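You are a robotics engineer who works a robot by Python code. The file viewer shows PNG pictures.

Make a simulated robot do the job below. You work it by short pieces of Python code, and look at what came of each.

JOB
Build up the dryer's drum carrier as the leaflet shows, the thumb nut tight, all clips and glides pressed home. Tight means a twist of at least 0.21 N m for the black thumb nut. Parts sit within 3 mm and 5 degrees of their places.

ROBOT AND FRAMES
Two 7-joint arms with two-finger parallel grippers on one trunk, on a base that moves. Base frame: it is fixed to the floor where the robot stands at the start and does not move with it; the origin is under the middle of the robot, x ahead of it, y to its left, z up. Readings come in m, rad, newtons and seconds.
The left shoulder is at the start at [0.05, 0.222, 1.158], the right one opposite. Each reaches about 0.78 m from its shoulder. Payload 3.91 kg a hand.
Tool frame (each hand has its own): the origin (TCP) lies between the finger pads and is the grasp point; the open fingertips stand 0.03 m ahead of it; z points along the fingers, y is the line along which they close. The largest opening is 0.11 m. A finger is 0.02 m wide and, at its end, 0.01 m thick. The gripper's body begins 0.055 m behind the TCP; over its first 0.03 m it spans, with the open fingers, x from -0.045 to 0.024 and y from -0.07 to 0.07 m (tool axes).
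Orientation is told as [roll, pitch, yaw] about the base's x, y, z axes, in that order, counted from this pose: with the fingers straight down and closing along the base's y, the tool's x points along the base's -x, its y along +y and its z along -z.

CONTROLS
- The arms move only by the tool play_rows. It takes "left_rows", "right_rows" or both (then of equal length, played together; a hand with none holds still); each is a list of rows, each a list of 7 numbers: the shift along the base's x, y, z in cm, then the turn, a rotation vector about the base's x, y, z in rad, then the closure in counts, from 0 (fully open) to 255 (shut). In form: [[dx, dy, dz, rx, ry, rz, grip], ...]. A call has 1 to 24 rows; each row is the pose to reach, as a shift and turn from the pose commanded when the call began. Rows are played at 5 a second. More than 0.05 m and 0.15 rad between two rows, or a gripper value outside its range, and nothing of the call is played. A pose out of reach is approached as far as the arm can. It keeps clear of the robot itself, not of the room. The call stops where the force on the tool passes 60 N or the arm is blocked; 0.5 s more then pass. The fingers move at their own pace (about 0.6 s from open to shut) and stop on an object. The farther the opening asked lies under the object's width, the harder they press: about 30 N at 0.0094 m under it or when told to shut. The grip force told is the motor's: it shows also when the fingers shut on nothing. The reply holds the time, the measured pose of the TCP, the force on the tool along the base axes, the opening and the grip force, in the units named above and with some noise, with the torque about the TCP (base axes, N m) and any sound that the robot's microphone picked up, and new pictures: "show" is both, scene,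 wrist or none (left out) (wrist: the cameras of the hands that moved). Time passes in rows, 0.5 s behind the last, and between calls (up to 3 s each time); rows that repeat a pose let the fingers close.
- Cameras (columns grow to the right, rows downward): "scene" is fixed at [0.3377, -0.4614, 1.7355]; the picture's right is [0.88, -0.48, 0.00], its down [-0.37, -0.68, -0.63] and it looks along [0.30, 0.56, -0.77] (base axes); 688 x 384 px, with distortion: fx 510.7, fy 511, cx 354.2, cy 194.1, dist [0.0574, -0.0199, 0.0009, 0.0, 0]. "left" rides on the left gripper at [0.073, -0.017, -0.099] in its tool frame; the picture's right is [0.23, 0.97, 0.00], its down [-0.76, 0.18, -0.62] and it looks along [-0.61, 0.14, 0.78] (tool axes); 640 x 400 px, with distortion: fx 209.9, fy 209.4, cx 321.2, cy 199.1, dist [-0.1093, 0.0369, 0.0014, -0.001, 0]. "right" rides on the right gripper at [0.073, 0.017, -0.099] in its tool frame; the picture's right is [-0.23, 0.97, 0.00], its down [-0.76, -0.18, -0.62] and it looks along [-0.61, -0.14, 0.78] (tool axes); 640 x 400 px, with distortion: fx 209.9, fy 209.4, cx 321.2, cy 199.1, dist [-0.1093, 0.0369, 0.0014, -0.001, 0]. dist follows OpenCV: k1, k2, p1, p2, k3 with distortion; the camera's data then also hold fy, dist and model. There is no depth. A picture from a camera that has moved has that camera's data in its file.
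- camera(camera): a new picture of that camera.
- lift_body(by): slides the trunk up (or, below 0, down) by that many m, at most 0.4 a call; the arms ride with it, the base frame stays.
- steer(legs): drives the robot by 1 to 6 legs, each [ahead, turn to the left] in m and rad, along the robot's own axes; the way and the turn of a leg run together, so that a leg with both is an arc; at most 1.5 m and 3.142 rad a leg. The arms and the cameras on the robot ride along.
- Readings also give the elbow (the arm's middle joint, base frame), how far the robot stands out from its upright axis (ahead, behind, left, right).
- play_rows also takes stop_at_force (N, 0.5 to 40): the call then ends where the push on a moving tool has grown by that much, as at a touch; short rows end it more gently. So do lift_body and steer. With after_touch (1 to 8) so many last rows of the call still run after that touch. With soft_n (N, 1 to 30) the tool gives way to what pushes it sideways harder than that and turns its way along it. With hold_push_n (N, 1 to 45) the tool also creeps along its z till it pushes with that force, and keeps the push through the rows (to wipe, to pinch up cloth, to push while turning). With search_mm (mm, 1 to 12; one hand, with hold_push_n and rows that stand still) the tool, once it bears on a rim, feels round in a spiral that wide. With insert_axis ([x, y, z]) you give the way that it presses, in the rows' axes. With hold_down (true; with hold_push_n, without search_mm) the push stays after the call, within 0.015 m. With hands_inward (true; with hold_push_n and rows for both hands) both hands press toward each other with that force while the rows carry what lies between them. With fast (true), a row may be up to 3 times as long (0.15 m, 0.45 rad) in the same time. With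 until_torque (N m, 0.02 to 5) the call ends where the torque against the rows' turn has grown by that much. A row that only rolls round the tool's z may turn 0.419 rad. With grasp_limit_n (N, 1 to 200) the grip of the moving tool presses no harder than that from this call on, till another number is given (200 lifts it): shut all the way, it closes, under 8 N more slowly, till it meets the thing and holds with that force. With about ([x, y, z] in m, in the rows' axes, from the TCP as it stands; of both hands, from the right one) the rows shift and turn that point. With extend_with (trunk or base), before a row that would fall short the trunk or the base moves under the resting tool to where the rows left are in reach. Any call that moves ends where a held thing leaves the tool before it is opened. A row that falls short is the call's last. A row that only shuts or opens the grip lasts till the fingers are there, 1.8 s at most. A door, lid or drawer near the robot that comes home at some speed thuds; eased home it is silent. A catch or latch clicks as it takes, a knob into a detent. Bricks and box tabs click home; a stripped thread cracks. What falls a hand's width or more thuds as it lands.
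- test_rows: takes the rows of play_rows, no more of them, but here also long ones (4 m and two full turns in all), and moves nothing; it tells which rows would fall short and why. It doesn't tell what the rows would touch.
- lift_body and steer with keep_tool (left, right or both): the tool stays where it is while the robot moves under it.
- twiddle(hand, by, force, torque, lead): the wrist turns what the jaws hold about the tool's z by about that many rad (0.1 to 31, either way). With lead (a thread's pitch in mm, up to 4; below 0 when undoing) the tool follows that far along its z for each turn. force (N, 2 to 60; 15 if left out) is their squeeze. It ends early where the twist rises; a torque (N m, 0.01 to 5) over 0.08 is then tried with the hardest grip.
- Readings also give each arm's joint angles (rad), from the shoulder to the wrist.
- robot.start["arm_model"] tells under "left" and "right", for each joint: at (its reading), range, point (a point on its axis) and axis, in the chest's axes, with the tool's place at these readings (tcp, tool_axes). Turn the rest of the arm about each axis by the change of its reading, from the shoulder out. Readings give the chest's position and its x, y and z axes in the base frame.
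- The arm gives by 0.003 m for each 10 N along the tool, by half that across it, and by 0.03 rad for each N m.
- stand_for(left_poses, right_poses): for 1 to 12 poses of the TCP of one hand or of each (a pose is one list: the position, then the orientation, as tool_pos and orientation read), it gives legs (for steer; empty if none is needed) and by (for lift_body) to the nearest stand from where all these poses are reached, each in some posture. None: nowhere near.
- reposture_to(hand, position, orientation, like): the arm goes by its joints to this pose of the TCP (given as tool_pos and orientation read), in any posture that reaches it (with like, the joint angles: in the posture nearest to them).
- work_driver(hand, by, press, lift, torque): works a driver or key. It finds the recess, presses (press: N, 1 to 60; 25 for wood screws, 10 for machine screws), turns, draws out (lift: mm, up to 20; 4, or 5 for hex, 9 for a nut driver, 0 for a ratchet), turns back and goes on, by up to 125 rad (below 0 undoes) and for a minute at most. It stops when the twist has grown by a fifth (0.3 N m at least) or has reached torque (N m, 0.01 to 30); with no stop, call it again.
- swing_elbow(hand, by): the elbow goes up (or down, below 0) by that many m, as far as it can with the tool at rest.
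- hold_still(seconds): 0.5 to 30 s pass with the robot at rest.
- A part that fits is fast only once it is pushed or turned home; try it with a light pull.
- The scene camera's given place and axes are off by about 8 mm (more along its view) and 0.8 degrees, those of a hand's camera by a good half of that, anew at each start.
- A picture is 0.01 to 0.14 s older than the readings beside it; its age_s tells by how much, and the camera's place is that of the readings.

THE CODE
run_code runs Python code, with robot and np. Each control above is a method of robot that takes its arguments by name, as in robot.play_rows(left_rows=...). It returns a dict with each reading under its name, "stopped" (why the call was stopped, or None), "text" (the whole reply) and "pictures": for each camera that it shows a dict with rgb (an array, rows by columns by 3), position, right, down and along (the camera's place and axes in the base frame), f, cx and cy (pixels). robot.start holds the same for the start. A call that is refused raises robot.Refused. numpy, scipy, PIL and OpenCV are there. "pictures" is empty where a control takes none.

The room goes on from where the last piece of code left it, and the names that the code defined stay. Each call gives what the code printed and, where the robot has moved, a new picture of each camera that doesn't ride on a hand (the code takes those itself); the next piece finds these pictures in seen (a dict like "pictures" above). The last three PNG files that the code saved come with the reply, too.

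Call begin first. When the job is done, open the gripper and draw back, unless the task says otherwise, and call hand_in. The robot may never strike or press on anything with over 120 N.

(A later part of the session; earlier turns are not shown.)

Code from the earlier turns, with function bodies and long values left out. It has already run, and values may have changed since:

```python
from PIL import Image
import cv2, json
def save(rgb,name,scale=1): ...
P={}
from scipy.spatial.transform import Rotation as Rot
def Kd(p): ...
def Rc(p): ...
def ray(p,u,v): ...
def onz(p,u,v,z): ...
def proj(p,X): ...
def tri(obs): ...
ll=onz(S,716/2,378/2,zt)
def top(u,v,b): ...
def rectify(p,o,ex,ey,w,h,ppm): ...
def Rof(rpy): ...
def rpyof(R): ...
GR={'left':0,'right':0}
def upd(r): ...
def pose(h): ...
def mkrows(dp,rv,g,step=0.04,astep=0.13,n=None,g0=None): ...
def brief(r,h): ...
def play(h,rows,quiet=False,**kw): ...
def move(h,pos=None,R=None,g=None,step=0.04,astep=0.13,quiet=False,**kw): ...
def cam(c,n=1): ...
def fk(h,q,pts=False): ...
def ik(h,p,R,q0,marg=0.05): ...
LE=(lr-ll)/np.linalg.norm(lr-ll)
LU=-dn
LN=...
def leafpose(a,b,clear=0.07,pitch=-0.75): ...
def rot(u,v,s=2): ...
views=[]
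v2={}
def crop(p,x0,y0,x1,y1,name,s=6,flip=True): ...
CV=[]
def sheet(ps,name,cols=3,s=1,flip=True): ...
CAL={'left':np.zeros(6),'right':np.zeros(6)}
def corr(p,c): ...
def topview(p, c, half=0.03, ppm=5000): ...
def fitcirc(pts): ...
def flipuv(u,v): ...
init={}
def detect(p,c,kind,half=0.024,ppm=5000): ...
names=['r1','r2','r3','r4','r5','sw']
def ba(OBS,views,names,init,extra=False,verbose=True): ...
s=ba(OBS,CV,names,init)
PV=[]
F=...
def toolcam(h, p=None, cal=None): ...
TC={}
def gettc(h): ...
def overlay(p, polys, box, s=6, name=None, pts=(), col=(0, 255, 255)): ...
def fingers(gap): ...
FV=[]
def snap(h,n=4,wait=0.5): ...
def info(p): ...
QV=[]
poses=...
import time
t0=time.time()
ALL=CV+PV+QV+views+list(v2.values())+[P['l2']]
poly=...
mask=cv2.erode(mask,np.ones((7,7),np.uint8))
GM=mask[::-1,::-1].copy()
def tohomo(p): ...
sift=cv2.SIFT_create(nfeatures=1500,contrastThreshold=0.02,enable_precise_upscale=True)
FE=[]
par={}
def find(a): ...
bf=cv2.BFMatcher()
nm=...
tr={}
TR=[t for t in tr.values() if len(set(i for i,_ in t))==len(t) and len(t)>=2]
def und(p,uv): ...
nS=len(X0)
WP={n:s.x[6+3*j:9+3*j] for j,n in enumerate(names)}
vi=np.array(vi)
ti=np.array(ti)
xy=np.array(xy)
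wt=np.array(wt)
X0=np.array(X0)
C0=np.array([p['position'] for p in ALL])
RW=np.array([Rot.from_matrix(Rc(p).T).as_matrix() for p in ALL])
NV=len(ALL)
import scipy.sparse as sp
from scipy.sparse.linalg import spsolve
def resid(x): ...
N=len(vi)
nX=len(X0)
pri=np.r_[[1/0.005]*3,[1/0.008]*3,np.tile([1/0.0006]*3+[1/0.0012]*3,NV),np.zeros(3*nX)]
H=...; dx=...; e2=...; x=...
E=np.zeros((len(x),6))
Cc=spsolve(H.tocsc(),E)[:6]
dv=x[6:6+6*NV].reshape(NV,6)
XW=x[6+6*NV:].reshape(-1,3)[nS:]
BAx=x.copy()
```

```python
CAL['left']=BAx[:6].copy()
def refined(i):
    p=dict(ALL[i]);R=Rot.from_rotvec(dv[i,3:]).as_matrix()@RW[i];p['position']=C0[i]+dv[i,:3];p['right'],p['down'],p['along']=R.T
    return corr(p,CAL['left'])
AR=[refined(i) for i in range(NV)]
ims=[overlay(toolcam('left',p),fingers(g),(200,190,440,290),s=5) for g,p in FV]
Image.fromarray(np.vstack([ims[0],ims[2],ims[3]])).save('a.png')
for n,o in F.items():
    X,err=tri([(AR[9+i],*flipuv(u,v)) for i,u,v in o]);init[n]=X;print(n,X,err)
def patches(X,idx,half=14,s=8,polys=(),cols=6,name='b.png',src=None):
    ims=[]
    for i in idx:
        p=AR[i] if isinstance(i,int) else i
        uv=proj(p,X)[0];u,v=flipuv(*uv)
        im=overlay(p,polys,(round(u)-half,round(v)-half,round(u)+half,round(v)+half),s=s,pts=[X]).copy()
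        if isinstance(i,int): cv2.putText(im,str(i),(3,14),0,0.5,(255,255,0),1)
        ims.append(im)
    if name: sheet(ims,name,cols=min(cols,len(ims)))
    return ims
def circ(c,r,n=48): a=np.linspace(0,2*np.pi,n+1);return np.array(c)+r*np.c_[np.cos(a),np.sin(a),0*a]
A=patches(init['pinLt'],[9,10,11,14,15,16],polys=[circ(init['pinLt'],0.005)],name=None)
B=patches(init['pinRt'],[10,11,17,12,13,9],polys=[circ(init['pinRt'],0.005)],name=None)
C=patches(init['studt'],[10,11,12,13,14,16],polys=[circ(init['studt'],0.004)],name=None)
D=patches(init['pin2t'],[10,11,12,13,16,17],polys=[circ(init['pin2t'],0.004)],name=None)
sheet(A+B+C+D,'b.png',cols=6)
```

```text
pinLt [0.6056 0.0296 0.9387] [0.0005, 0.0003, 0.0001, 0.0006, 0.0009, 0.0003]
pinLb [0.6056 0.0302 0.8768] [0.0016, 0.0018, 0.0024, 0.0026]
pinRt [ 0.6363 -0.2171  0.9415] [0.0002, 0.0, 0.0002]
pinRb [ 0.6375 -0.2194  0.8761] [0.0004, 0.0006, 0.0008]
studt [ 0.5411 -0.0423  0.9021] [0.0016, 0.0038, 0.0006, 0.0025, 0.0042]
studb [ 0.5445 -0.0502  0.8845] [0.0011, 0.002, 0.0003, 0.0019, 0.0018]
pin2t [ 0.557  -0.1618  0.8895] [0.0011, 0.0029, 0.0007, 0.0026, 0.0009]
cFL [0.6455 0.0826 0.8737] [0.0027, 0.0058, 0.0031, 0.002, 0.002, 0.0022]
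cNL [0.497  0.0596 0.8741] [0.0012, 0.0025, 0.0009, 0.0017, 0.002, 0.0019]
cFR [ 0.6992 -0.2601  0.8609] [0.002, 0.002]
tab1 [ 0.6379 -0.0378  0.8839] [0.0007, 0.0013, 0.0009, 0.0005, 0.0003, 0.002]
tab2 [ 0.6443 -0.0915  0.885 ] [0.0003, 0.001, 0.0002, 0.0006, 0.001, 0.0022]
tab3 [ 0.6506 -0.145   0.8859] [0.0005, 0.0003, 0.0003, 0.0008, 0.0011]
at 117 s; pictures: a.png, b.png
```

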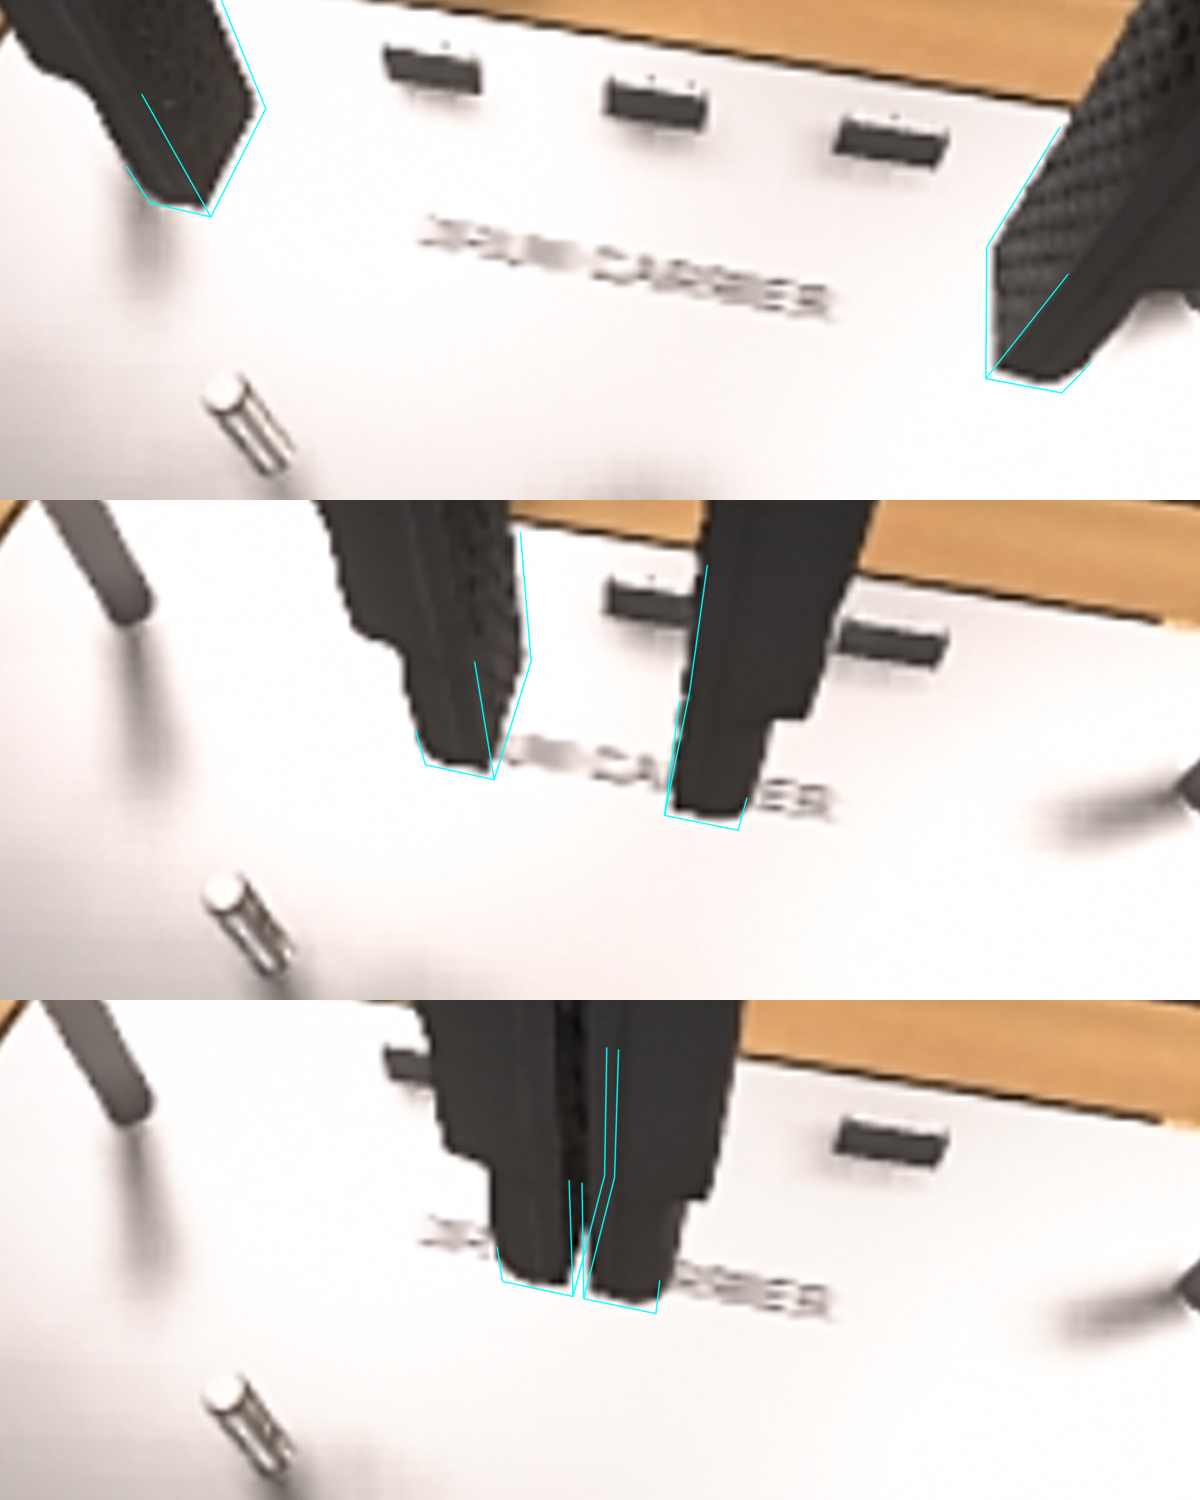

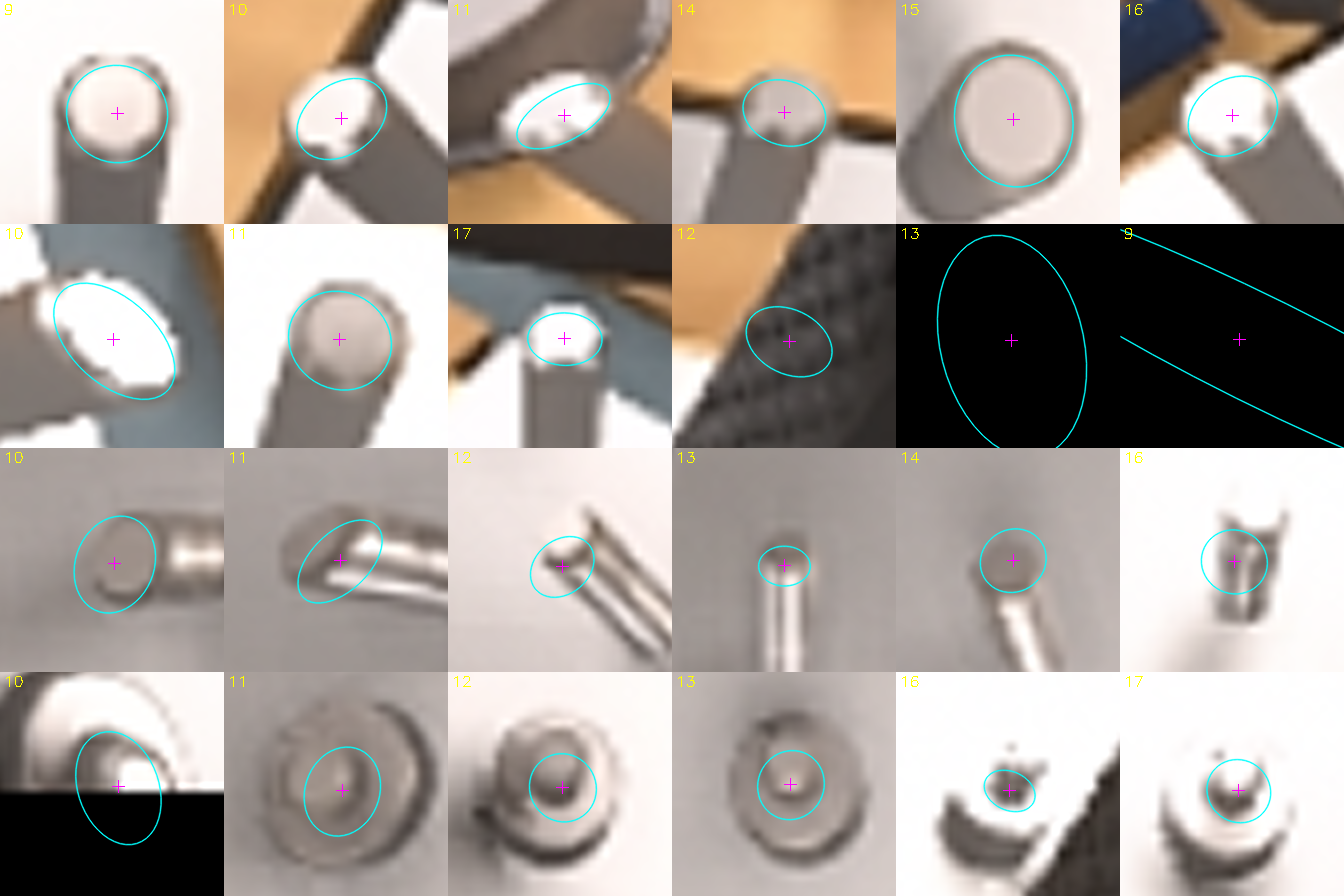

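```python
CMD={h:list(pose(h)) for h in ['left','right']}
def brief(r,h):
    s=f"{h} t={r['time']:.1f} pos={np.array(r[h+'_tool_pos'])} rpy={np.array(r[h+'_orientation'])} F={r[h+'_force']} T={r[h+'_torque']} gap={r[h+'_finger_gap']} gf={r[h+'_grip_force']}"
    if h+'_mean force' in r: s+=f" meanF={r[h+'_mean force']}"
    if r.get('stopped'): s+=f" STOPPED: {r['stopped']}"
    known=('time','left_','right_','trunk travel','robot x','stands out','chest ','left joints allow','right joints allow','stopped')
    ex=[l for l in r['text'].split('\n') if l.strip() and not l.startswith(known)]
    if ex: s+=' | '+' ; '.join(ex)
    print(s)
def resetcmd():
    for h in CMD: CMD[h]=list(pose(h))
def play(h,rows,quiet=False,blend=0.3,**kw):
    rows=[[float(x) for x in row[:6]]+[int(round(row[6]))] for row in rows]
    r=upd(robot.play_rows(**{h+'_rows':rows},**kw)); GR[h]=rows[-1][6]
    t,R=pose(h);d=np.array(rows[-1][:3])/100;rv=np.array(rows[-1][3:6])
    c=CMD[h][0]+d;Rn=Rot.from_rotvec(rv).as_matrix()@CMD[h][1]
    er=Rot.from_matrix(R@Rn.T).as_rotvec()
    special=any(k in kw for k in ['hold_push_n','soft_n','about','extend_with'])
    short=not r.get('stopped') and not special and (np.linalg.norm(t-c)>0.005 or np.linalg.norm(er)>0.03)
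    if short: print('!! off target by',t-c,er)
    if r.get('stopped') or special or short: CMD[h]=[t,R]
    else:
        k=blend if (np.linalg.norm(d)>0.004 or np.linalg.norm(rv)>0.02) and np.linalg.norm(r[h+'_force'])<3 else 0
        CMD[h]=[c+k*(t-c),Rot.from_rotvec(er*k).as_matrix()@Rn]
    if not quiet or r.get('stopped') or short or 'sound' in r['text']: brief(r,h)
    return r
def move(h,pos=None,R=None,g=None,step=0.04,astep=0.13,quiet=False,**kw):
    if g is None: g=GR[h]
    for it in range(6):
        p,Rn=CMD[h]
        dp=np.zeros(3) if pos is None else np.array(pos,float)-p
        rv=np.zeros(3) if R is None else Rot.from_matrix(R@Rn.T).as_rotvec()
        rows=mkrows(dp,rv,g,step,astep)
        last=len(rows)<=24
        r=play(h,rows[:24],quiet=quiet or not last,**kw)
        if last or r.get('stopped'): break
    return r
def rel(h,d,g=None,step=0.04,quiet=False,**kw):
    return play(h,mkrows(np.array(d,float),np.zeros(3),GR[h] if g is None else g,step),quiet=quiet,**kw)
def grip(h,g,n=2,quiet=False,**kw): return play(h,[[0,0,0,0,0,0,g]]*n,quiet=quiet,**kw)
def gcount(gap): return int(round(np.clip((0.11-gap)/0.11*255,0,255)))
YAW=0.127
def touch(h,depth,f=3,step=0.002,quiet=False):
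    return rel(h,[0,0,-depth],step=max(step,depth/24+1e-6),stop_at_force=f,quiet=quiet)
move('left',pos=[0.60,0.30,0.99],R=Rof([0,0,YAW]),g=255,quiet=True)
for nm,xy_,z0 in [('board',(0.645,0.30),0.92),('plate',(0.585,-0.09),0.925)]:
    move('left',pos=[*xy_,1.0],R=Rof([0,0,YAW]),quiet=True)
    move('left',pos=[*xy_,z0],R=Rof([0,0,YAW]),quiet=True)
    r=touch('left',0.03);r=upd(robot.hold_still(seconds=0.5));brief(r,'left')
    rel('left',[0,0,0.004],quiet=True);r=touch('left',0.008,step=0.0005)
    move('left',pos=[*xy_,1.0],quiet=True)
```

```text
left t=124.8 pos=[0.6435 0.3002 0.8956] rpy=[0.    0.001 0.132] F=[-0.8, -0.9, 0.0] T=[-0.06, 0.03, -0.02] gap=0.0 gf=23.3 STOPPED: stopped in row 14 (left hand): the force on the tool changed by as much as was asked; the commanded pose now lies on the row's line, as far along as the tool got
left t=125.3 pos=[0.6435 0.3004 0.8956] rpy=[0.    0.001 0.132] F=[0.2, -0.9, -0.1] T=[-0.03, 0.01, -0.02] gap=0.0 gf=23.5 meanF=[-0.04, -0.29, 0.28]
left t=128.8 pos=[0.644  0.3008 0.8967] rpy=[0.001 0.001 0.132] F=[0.1, -0.6, 0.5] T=[-0.01, 0.01, -0.02] gap=0.0 gf=23.5 STOPPED: stopped in row 13 (left hand): the force on the tool changed by as much as was asked; the commanded pose now lies on the row's line, as far along as the tool got
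left t=135.8 pos=[ 0.585  -0.0895  0.9088] rpy=[0.005 0.    0.123] F=[-0.2, 0.3, 0.5] T=[0.03, 0.02, 0.02] gap=0.0 gf=23.9 STOPPED: stopped in row 10 (left hand): the force on the tool changed by as much as was asked; the commanded pose now lies on the row's line, as far along as the tool got
left t=136.3 pos=[ 0.5851 -0.0895  0.9088] rpy=[0.005 0.    0.123] F=[0.2, -0.3, -0.1] T=[0.0, 0.01, 0.03] gap=0.0 gf=23.5 meanF=[-0.14, 0.16, 0.55]
left t=139.5 pos=[ 0.5859 -0.0892  0.9077] rpy=[0.005 0.    0.123] F=[0.3, -0.3, 0.0] T=[0.0, 0.02, -0.01] gap=0.0 gf=23.4 STOPPED: stopped in row 11 (left hand): the force on the tool changed by as much as was asked; the commanded pose now lies on the row's line, as far along as the tool got
at 141 s; pictures: scene
```

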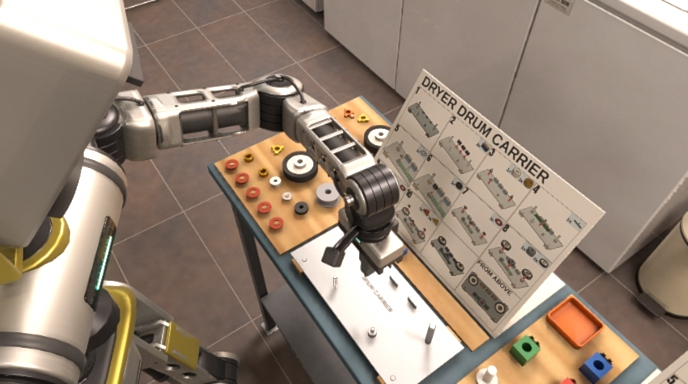

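```python
ZB,ZP=0.866,0.877
def cs(h='left',n=4):
    p=snap(h,n);q=corr(p,CAL[h]);return q
grip('left',0,quiet=True)
move('left',pos=[0.665,-0.09,1.0],R=Rof([0,0,YAW]),quiet=True)
move('left',pos=[0.665,-0.09,0.945]);G1=cs()
move('left',pos=[0.665,-0.09,0.99],quiet=True)
move('left',pos=[0.68,0.02,0.99],quiet=True)
move('left',pos=[0.68,0.02,0.955]);G2=cs()
move('left',pos=[0.66,0.02,1.0],quiet=True)
crop(G1,200,190,440,340,'a.png',6);crop(G2,200,190,440,340,'b.png',6)
crop(AR[15],360,280,500,400,'c.png',8)
```

```text
left t=143.8 pos=[ 0.6649 -0.0896  0.9466] rpy=[-0.008 -0.002  0.121] F=[-0.7, -0.5, -0.3] T=[-0.01, -0.02, -0.02] gap=0.1101 gf=0.0
left t=146.7 pos=[0.679  0.0191 0.9547] rpy=[-0.007 -0.001  0.122] F=[-0.3, -0.3, -0.3] T=[0.02, 0.05, 0.01] gap=0.1101 gf=0.0
at 148 s; pictures: scene, a.png, b.png, c.png
```

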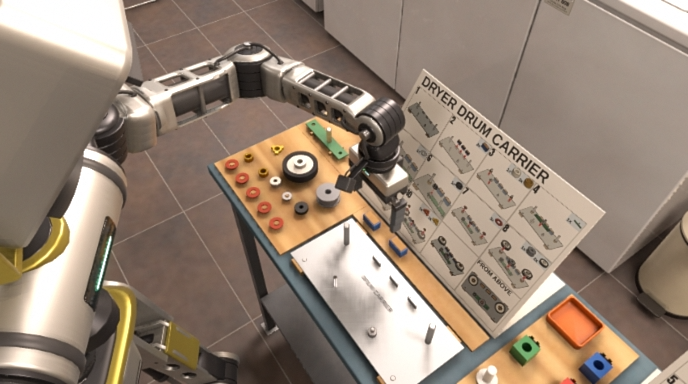

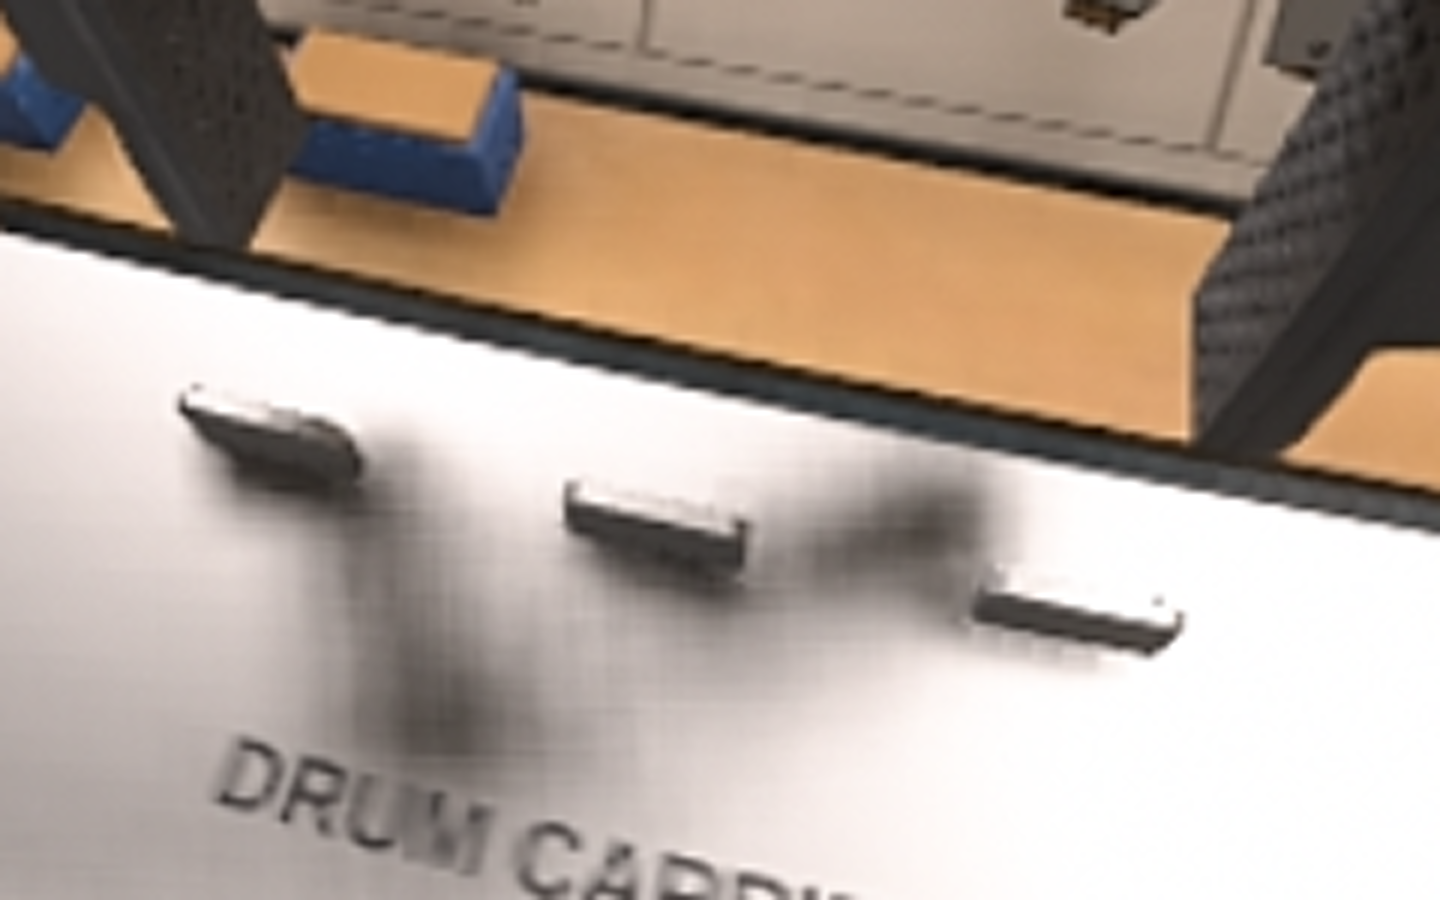

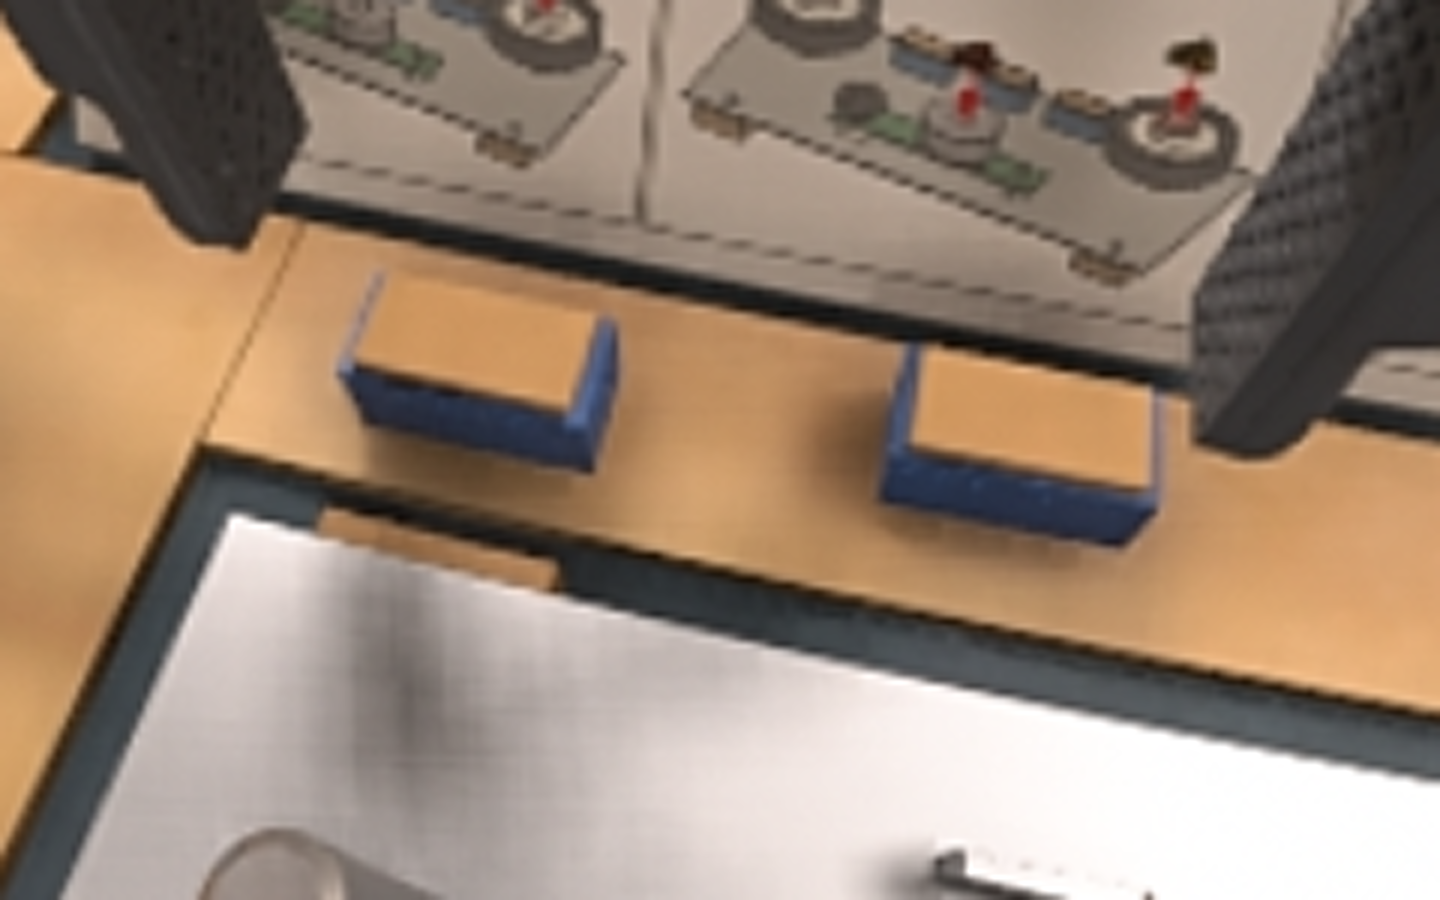

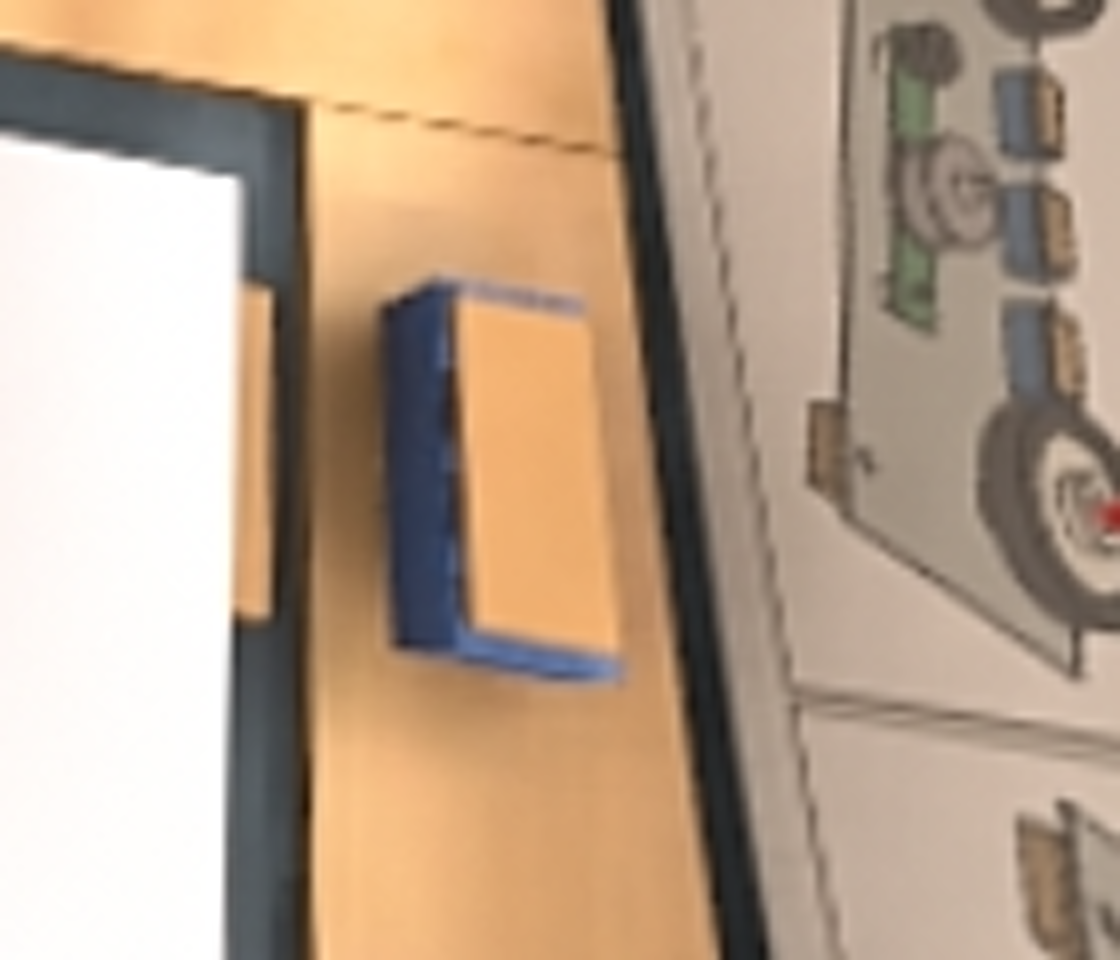

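```python
def cp(p,x0,y0,s):
    return lambda u,v:(p,639-((u+0.5)/s-0.5+x0),399-((v+0.5)/s-0.5+y0))
g1=cp(G1,200,190,6);g2=cp(G2,200,190,6);g3=cp(AR[15],360,280,8)
for n,o in dict(A_nl=[g2(357,358),g3(456,297)],A_nr=[g2(565,407),g3(474,630)],A_fr=[g2(599,316),g3(616,652)],A_fl=[g2(387,272),g3(585,318)],A_bnl=[g2(362,421),g3(382,308)],A_bnr=[g2(593,471),g3(394,648)],A_tnr=[g2(583,430),g3(455,652)],
   B_nr=[g2(1150,488),g1(470,140)],B_fr=[g2(1152,388),g1(499,66)],B_fl=[g2(921,346),g1(312,28)],B_bnr=[g2(1127,548),g1(494,215)]).items():
    print(n,*tri(o))
print([onz(*g2(*a),ZB) for a in [(362,421),(593,471),(881,498),(1127,548)]])
print([onz(*g1(*a),ZP) for a in [(565,527),(742,575),(975,613),(1152,655),(232,458),(357,483)]])
def box(c,yaw,L,W,z0,z1):
    # L along local y, W along local x
    Rz=Rot.from_euler('z',yaw).as_matrix()
    cs_=[(-1,-1),(-1,1),(1,1),(1,-1),(-1,-1)]
    lo=np.array([np.array([c[0],c[1],0])+Rz@np.array([a*W/2,b*L/2,0])+[0,0,z0] for a,b in cs_]);hi=lo+[0,0,z1-z0]
    return [lo,hi]+[np.array([lo[i],hi[i]]) for i in range(4)]
TAB=[np.array([0.6392,-0.0376]),np.array([0.6458,-0.0912]),np.array([0.6524,-0.1448])]
ims=[]
for t in TAB:
    ims+=patches(np.r_[t,0.884],[G1,9,10,11,13,17],half=22,s=6,polys=box(t,YAW,0.026,0.003,ZP,ZP+0.012),name=None)
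sheet(ims,'a.png',cols=6)
```

```text
A_nl [0.6693 0.0708 0.8866] [0.0004, 0.0004]
A_nr [0.6679 0.0357 0.9011] [0.0003, 0.0003]
A_fr [0.6867 0.0397 0.8898] [0.0003, 0.0003]
A_fl [0.6819 0.0715 0.8913] [0.0001, 0.0001]
A_bnl [0.6644 0.07   0.8751] [0.0003, 0.0003]
A_bnr [0.6705 0.035  0.872 ] [0.0004, 0.0004]
A_tnr [0.6689 0.0342 0.8932] [0.0, 0.0]
B_nr [ 0.6902 -0.0414  0.8856] [0.0001, 0.0001]
B_fr [ 0.7051 -0.0393  0.886 ] [0.0001, 0.0001]
B_fl [ 0.701  -0.0058  0.886 ] [0.0005, 0.0005]
B_bnr [ 0.6885 -0.0437  0.8669] [0.0003, 0.0003]
[array([0.6675, 0.0739, 0.866 ]), array([0.6729, 0.0363, 0.866 ]), array([ 0.684 , -0.0066,  0.866 ]), array([ 0.6886, -0.0438,  0.866 ])]
[array([ 0.6417, -0.0783,  0.877 ]), array([ 0.6438, -0.1029,  0.877 ]), array([ 0.6493, -0.1333,  0.877 ]), array([ 0.6515, -0.1565,  0.877 ]), array([ 0.6337, -0.0304,  0.877 ]), array([ 0.637 , -0.0488,  0.877 ])]
at 148 s; pictures: a.png
```

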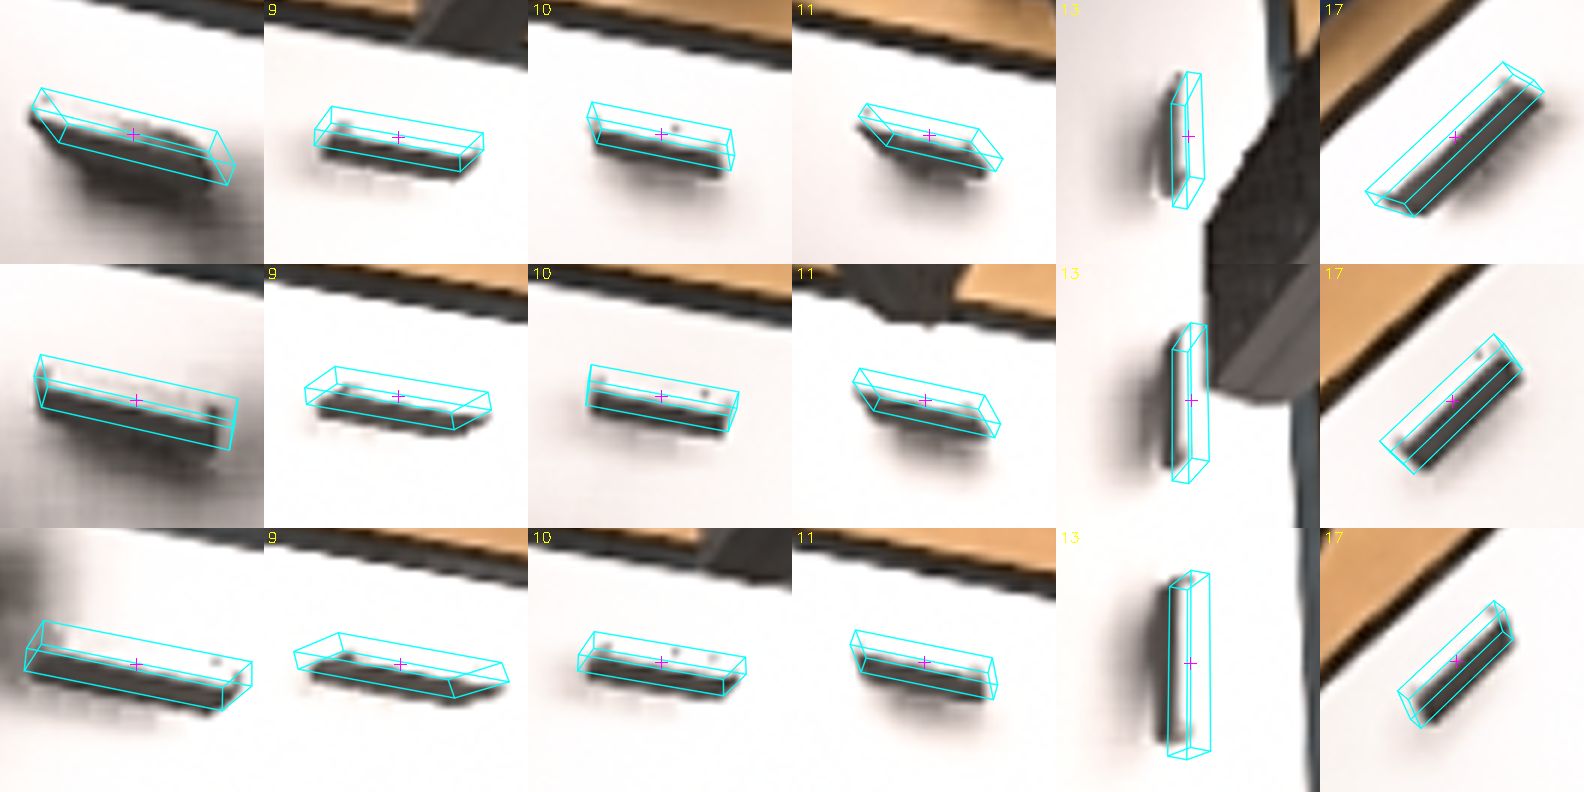

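```python
XP=BAx[6+6*NV:].reshape(-1,3)[:nS]
dd=(XP-ll)@LN;aa=(XP-ll)@LE;bb=(XP-ll)@LU
m=(abs(dd)<0.04)&(aa>0)&(aa<0.4)&(XP[:,2]>0.89)&(XP[:,2]<1.13)
Q=XP[m]
for it in range(5):
    c=Q.mean(0);n=np.linalg.svd(Q-c)[2][2];d=(XP[m]-c)@n;Q=XP[m][abs(d)<max(0.001,0.01/(it+1)**2)]
if n[0]>0:n=-n
LC,LN2=c,n;print(len(Q),c,n,np.arctan2(-n[1],-n[0]))
def leafx(y,z): return LC[0]-(LN2[1]*(y-LC[1])+LN2[2]*(z-LC[2]))/LN2[0]
print([round(leafx(-0.02,z),3) for z in [0.866,0.9,0.96,1.0,1.1]])
move('left',pos=[0.60,-0.02,1.0],R=Rof([0,0,YAW+1.57]),quiet=True)
move('left',pos=[0.632,-0.04,0.985]);G3=cs()
move('left',pos=[0.66,-0.04,0.985]);G4=cs()
move('left',pos=[0.60,-0.02,1.0],R=Rof([0,0,YAW+1.57]),quiet=True)
ims=[]
for p in [G3,G4]:
    im,f=topview(p,[0.645,-0.091,0.889],0.075,6000);ims.append(im[300:600])
Image.fromarray(np.vstack(ims)).resize((1800,1200),Image.BICUBIC).save('a.png')
crop(G4,220,220,420,400,'b.png',6)
```

```text
667 [ 0.7925 -0.0195  0.9942] [-0.8595 -0.1082  0.4996] 0.12518768945518516
[np.float64(0.718), np.float64(0.738), np.float64(0.773), np.float64(0.796), np.float64(0.854)]
left t=151.8 pos=[ 0.6316 -0.0427  0.9836] rpy=[ 0.004 -0.005  1.698] F=[-0.6, 0.0, -0.7] T=[0.01, -0.01, 0.04] gap=0.1101 gf=0.0
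left t=152.9 pos=[ 0.6611 -0.0428  0.9836] rpy=[ 0.004 -0.002  1.7  ] F=[0.2, 0.5, 0.4] T=[-0.02, -0.03, 0.01] gap=0.1101 gf=0.0
at 154 s; pictures: scene, a.png, b.png
```

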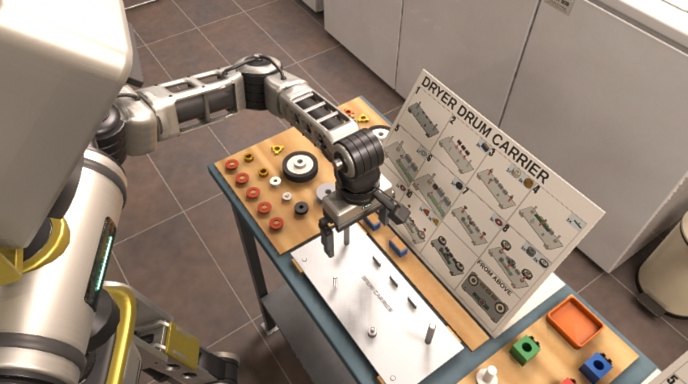

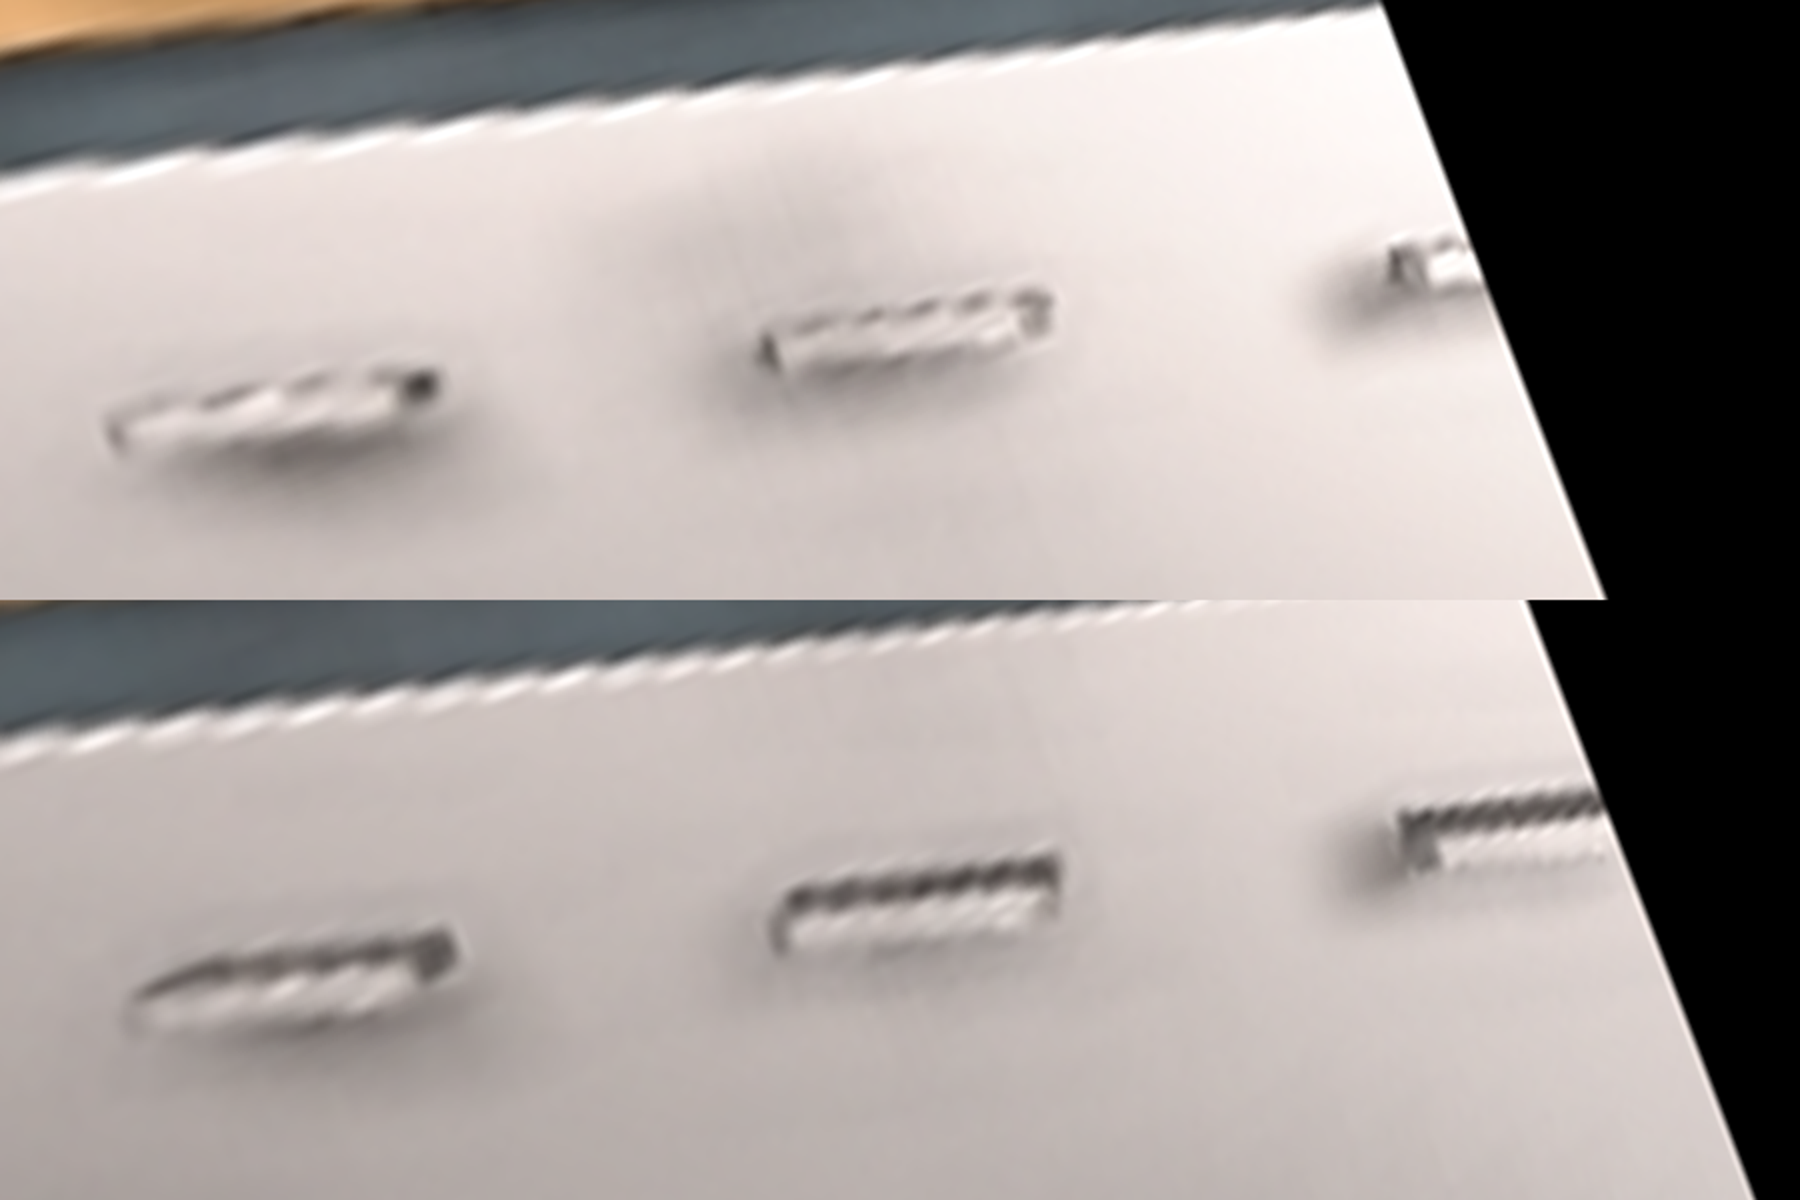

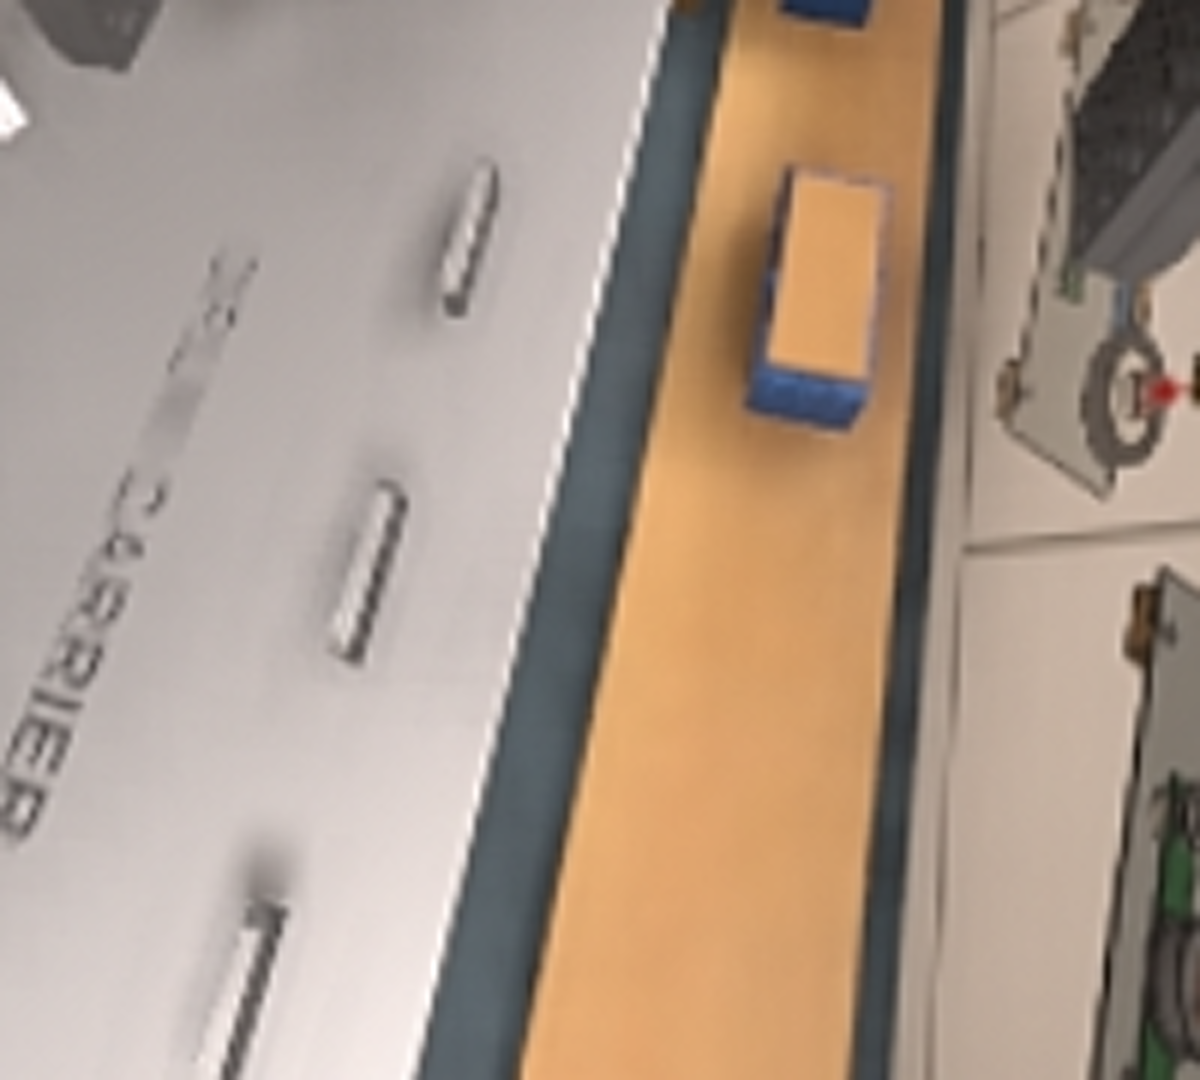

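```python
YAW=0.125
RY=Rof([0,0,YAW])
move('left',pos=[0.62,-0.02,1.0],R=RY,g=gcount(0.054),quiet=True)
GB=np.array([0.6956,-0.0236])
move('left',pos=[*GB,0.97],R=RY,quiet=True)
move('left',pos=[*GB,0.925],R=RY,step=0.02)
p=cs()
overlay(p,box(GB,YAW,0.038,0.016,ZB,ZB+0.018)+box(GB,YAW,0.034,0.015,ZB+0.0199,ZB+0.02)[:1],(240,190,400,290),s=8,name='a.png')
print(p['position'])
```

```text
left t=159.2 pos=[ 0.6935 -0.0247  0.9239] rpy=[0.    0.001 0.126] F=[0.2, -0.5, 0.3] T=[0.01, 0.0, -0.02] gap=0.0539 gf=0.1
[ 0.6274 -0.0474  1.0255]
at 160 s; pictures: scene, a.png
```

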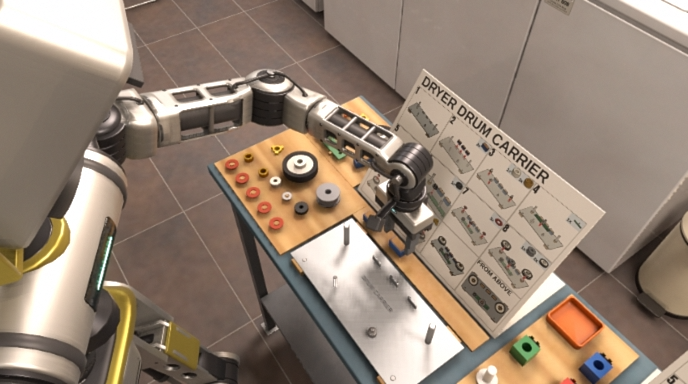

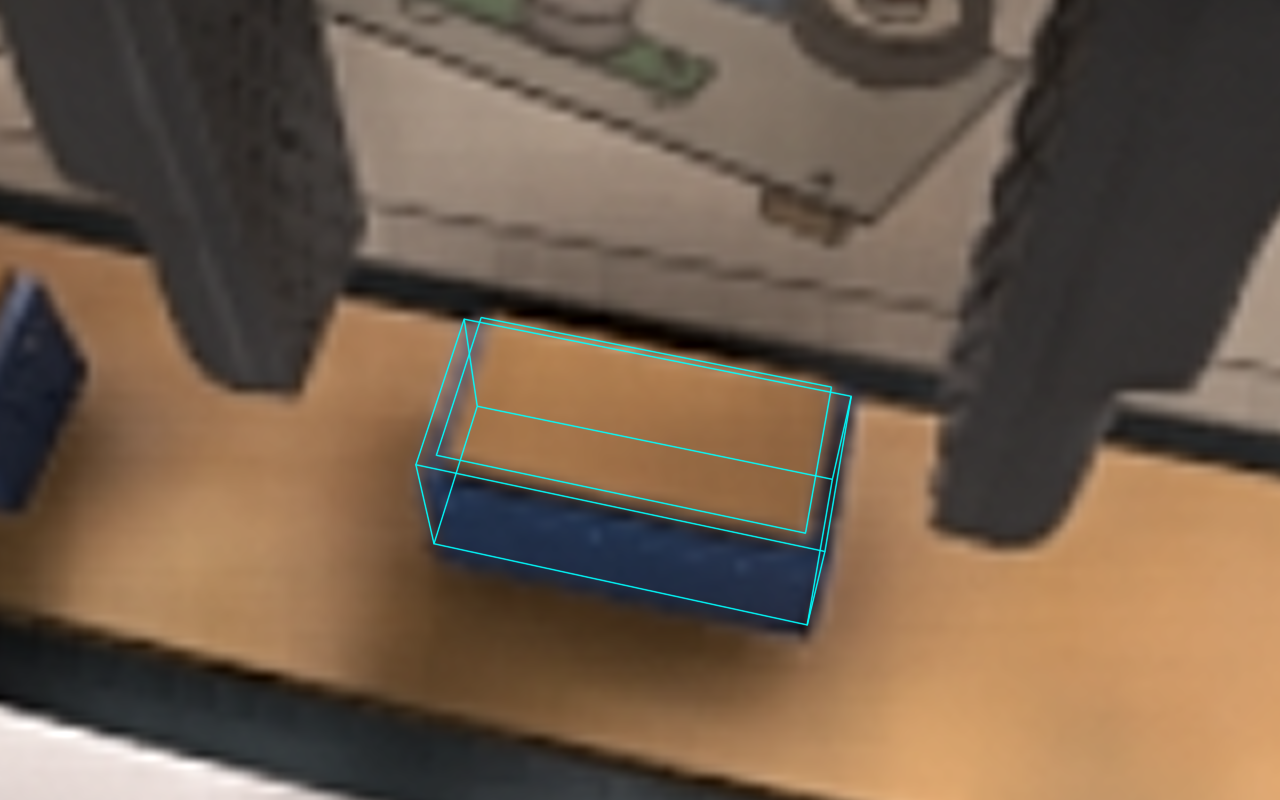

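```python
def fs(h='left',n=4,wait=0.5,usecmd=True):
    p=snap(h,n,wait);T=TC[h]
    Rcam=Rc(p).T@Rc(T);tc=p['position']-Rcam@T['position']
    Rs=[p['R'],Rcam];ts=[p['t'],tc]
    if usecmd and np.linalg.norm(CMD[h][0]-p['t'])<0.003 and np.linalg.norm(p['F'])<2.5: ts.append(CMD[h][0])
    R=Rot.from_matrix(np.array(Rs)).mean(weights=[1,2]).as_matrix();t=np.mean(ts,0)
    q=dict(p);q['t']=t;q['R']=R;q['position']=t+R@T['position'];q['right'],q['down'],q['along']=Rc(T)@R.T
    return corr(q,CAL[h])
rel('left',[-0.0008,-0.0003,-0.02],step=0.005,stop_at_force=4)
r=grip('left',255,n=3,grasp_limit_n=200)
p0=fs();print(p0['t'],rpyof(p0['R']))
rel('left',[0,0,0.02],step=0.005,quiet=True)
rel('left',[-0.02,0,0.06],step=0.02)
p=fs();H0=p
crop(p0,240,190,400,290,'a.png',8);crop(p,240,190,400,290,'b.png',8)
```

```text
left t=161.0 pos=[ 0.6948 -0.0233  0.9048] rpy=[0.    0.001 0.126] F=[-0.2, -0.6, 0.6] T=[0.02, -0.01, 0.03] gap=0.0539 gf=0.0
left t=162.0 pos=[ 0.6948 -0.0234  0.9048] rpy=[0.    0.001 0.126] F=[0.2, 0.2, -0.3] T=[0.01, -0.01, 0.02] gap=0.0373 gf=29.6 meanF=[0.32, -0.15, 0.01]
[ 0.6946 -0.0235  0.9053] [0.0005 0.0005 0.1251]
left t=164.8 pos=[ 0.6754 -0.0231  0.9879] rpy=[0.    0.001 0.126] F=[-0.5, 0.3, 0.6] T=[-0.01, 0.0, 0.01] gap=0.0373 gf=29.6
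at 165 s; pictures: scene, a.png, b.png
```

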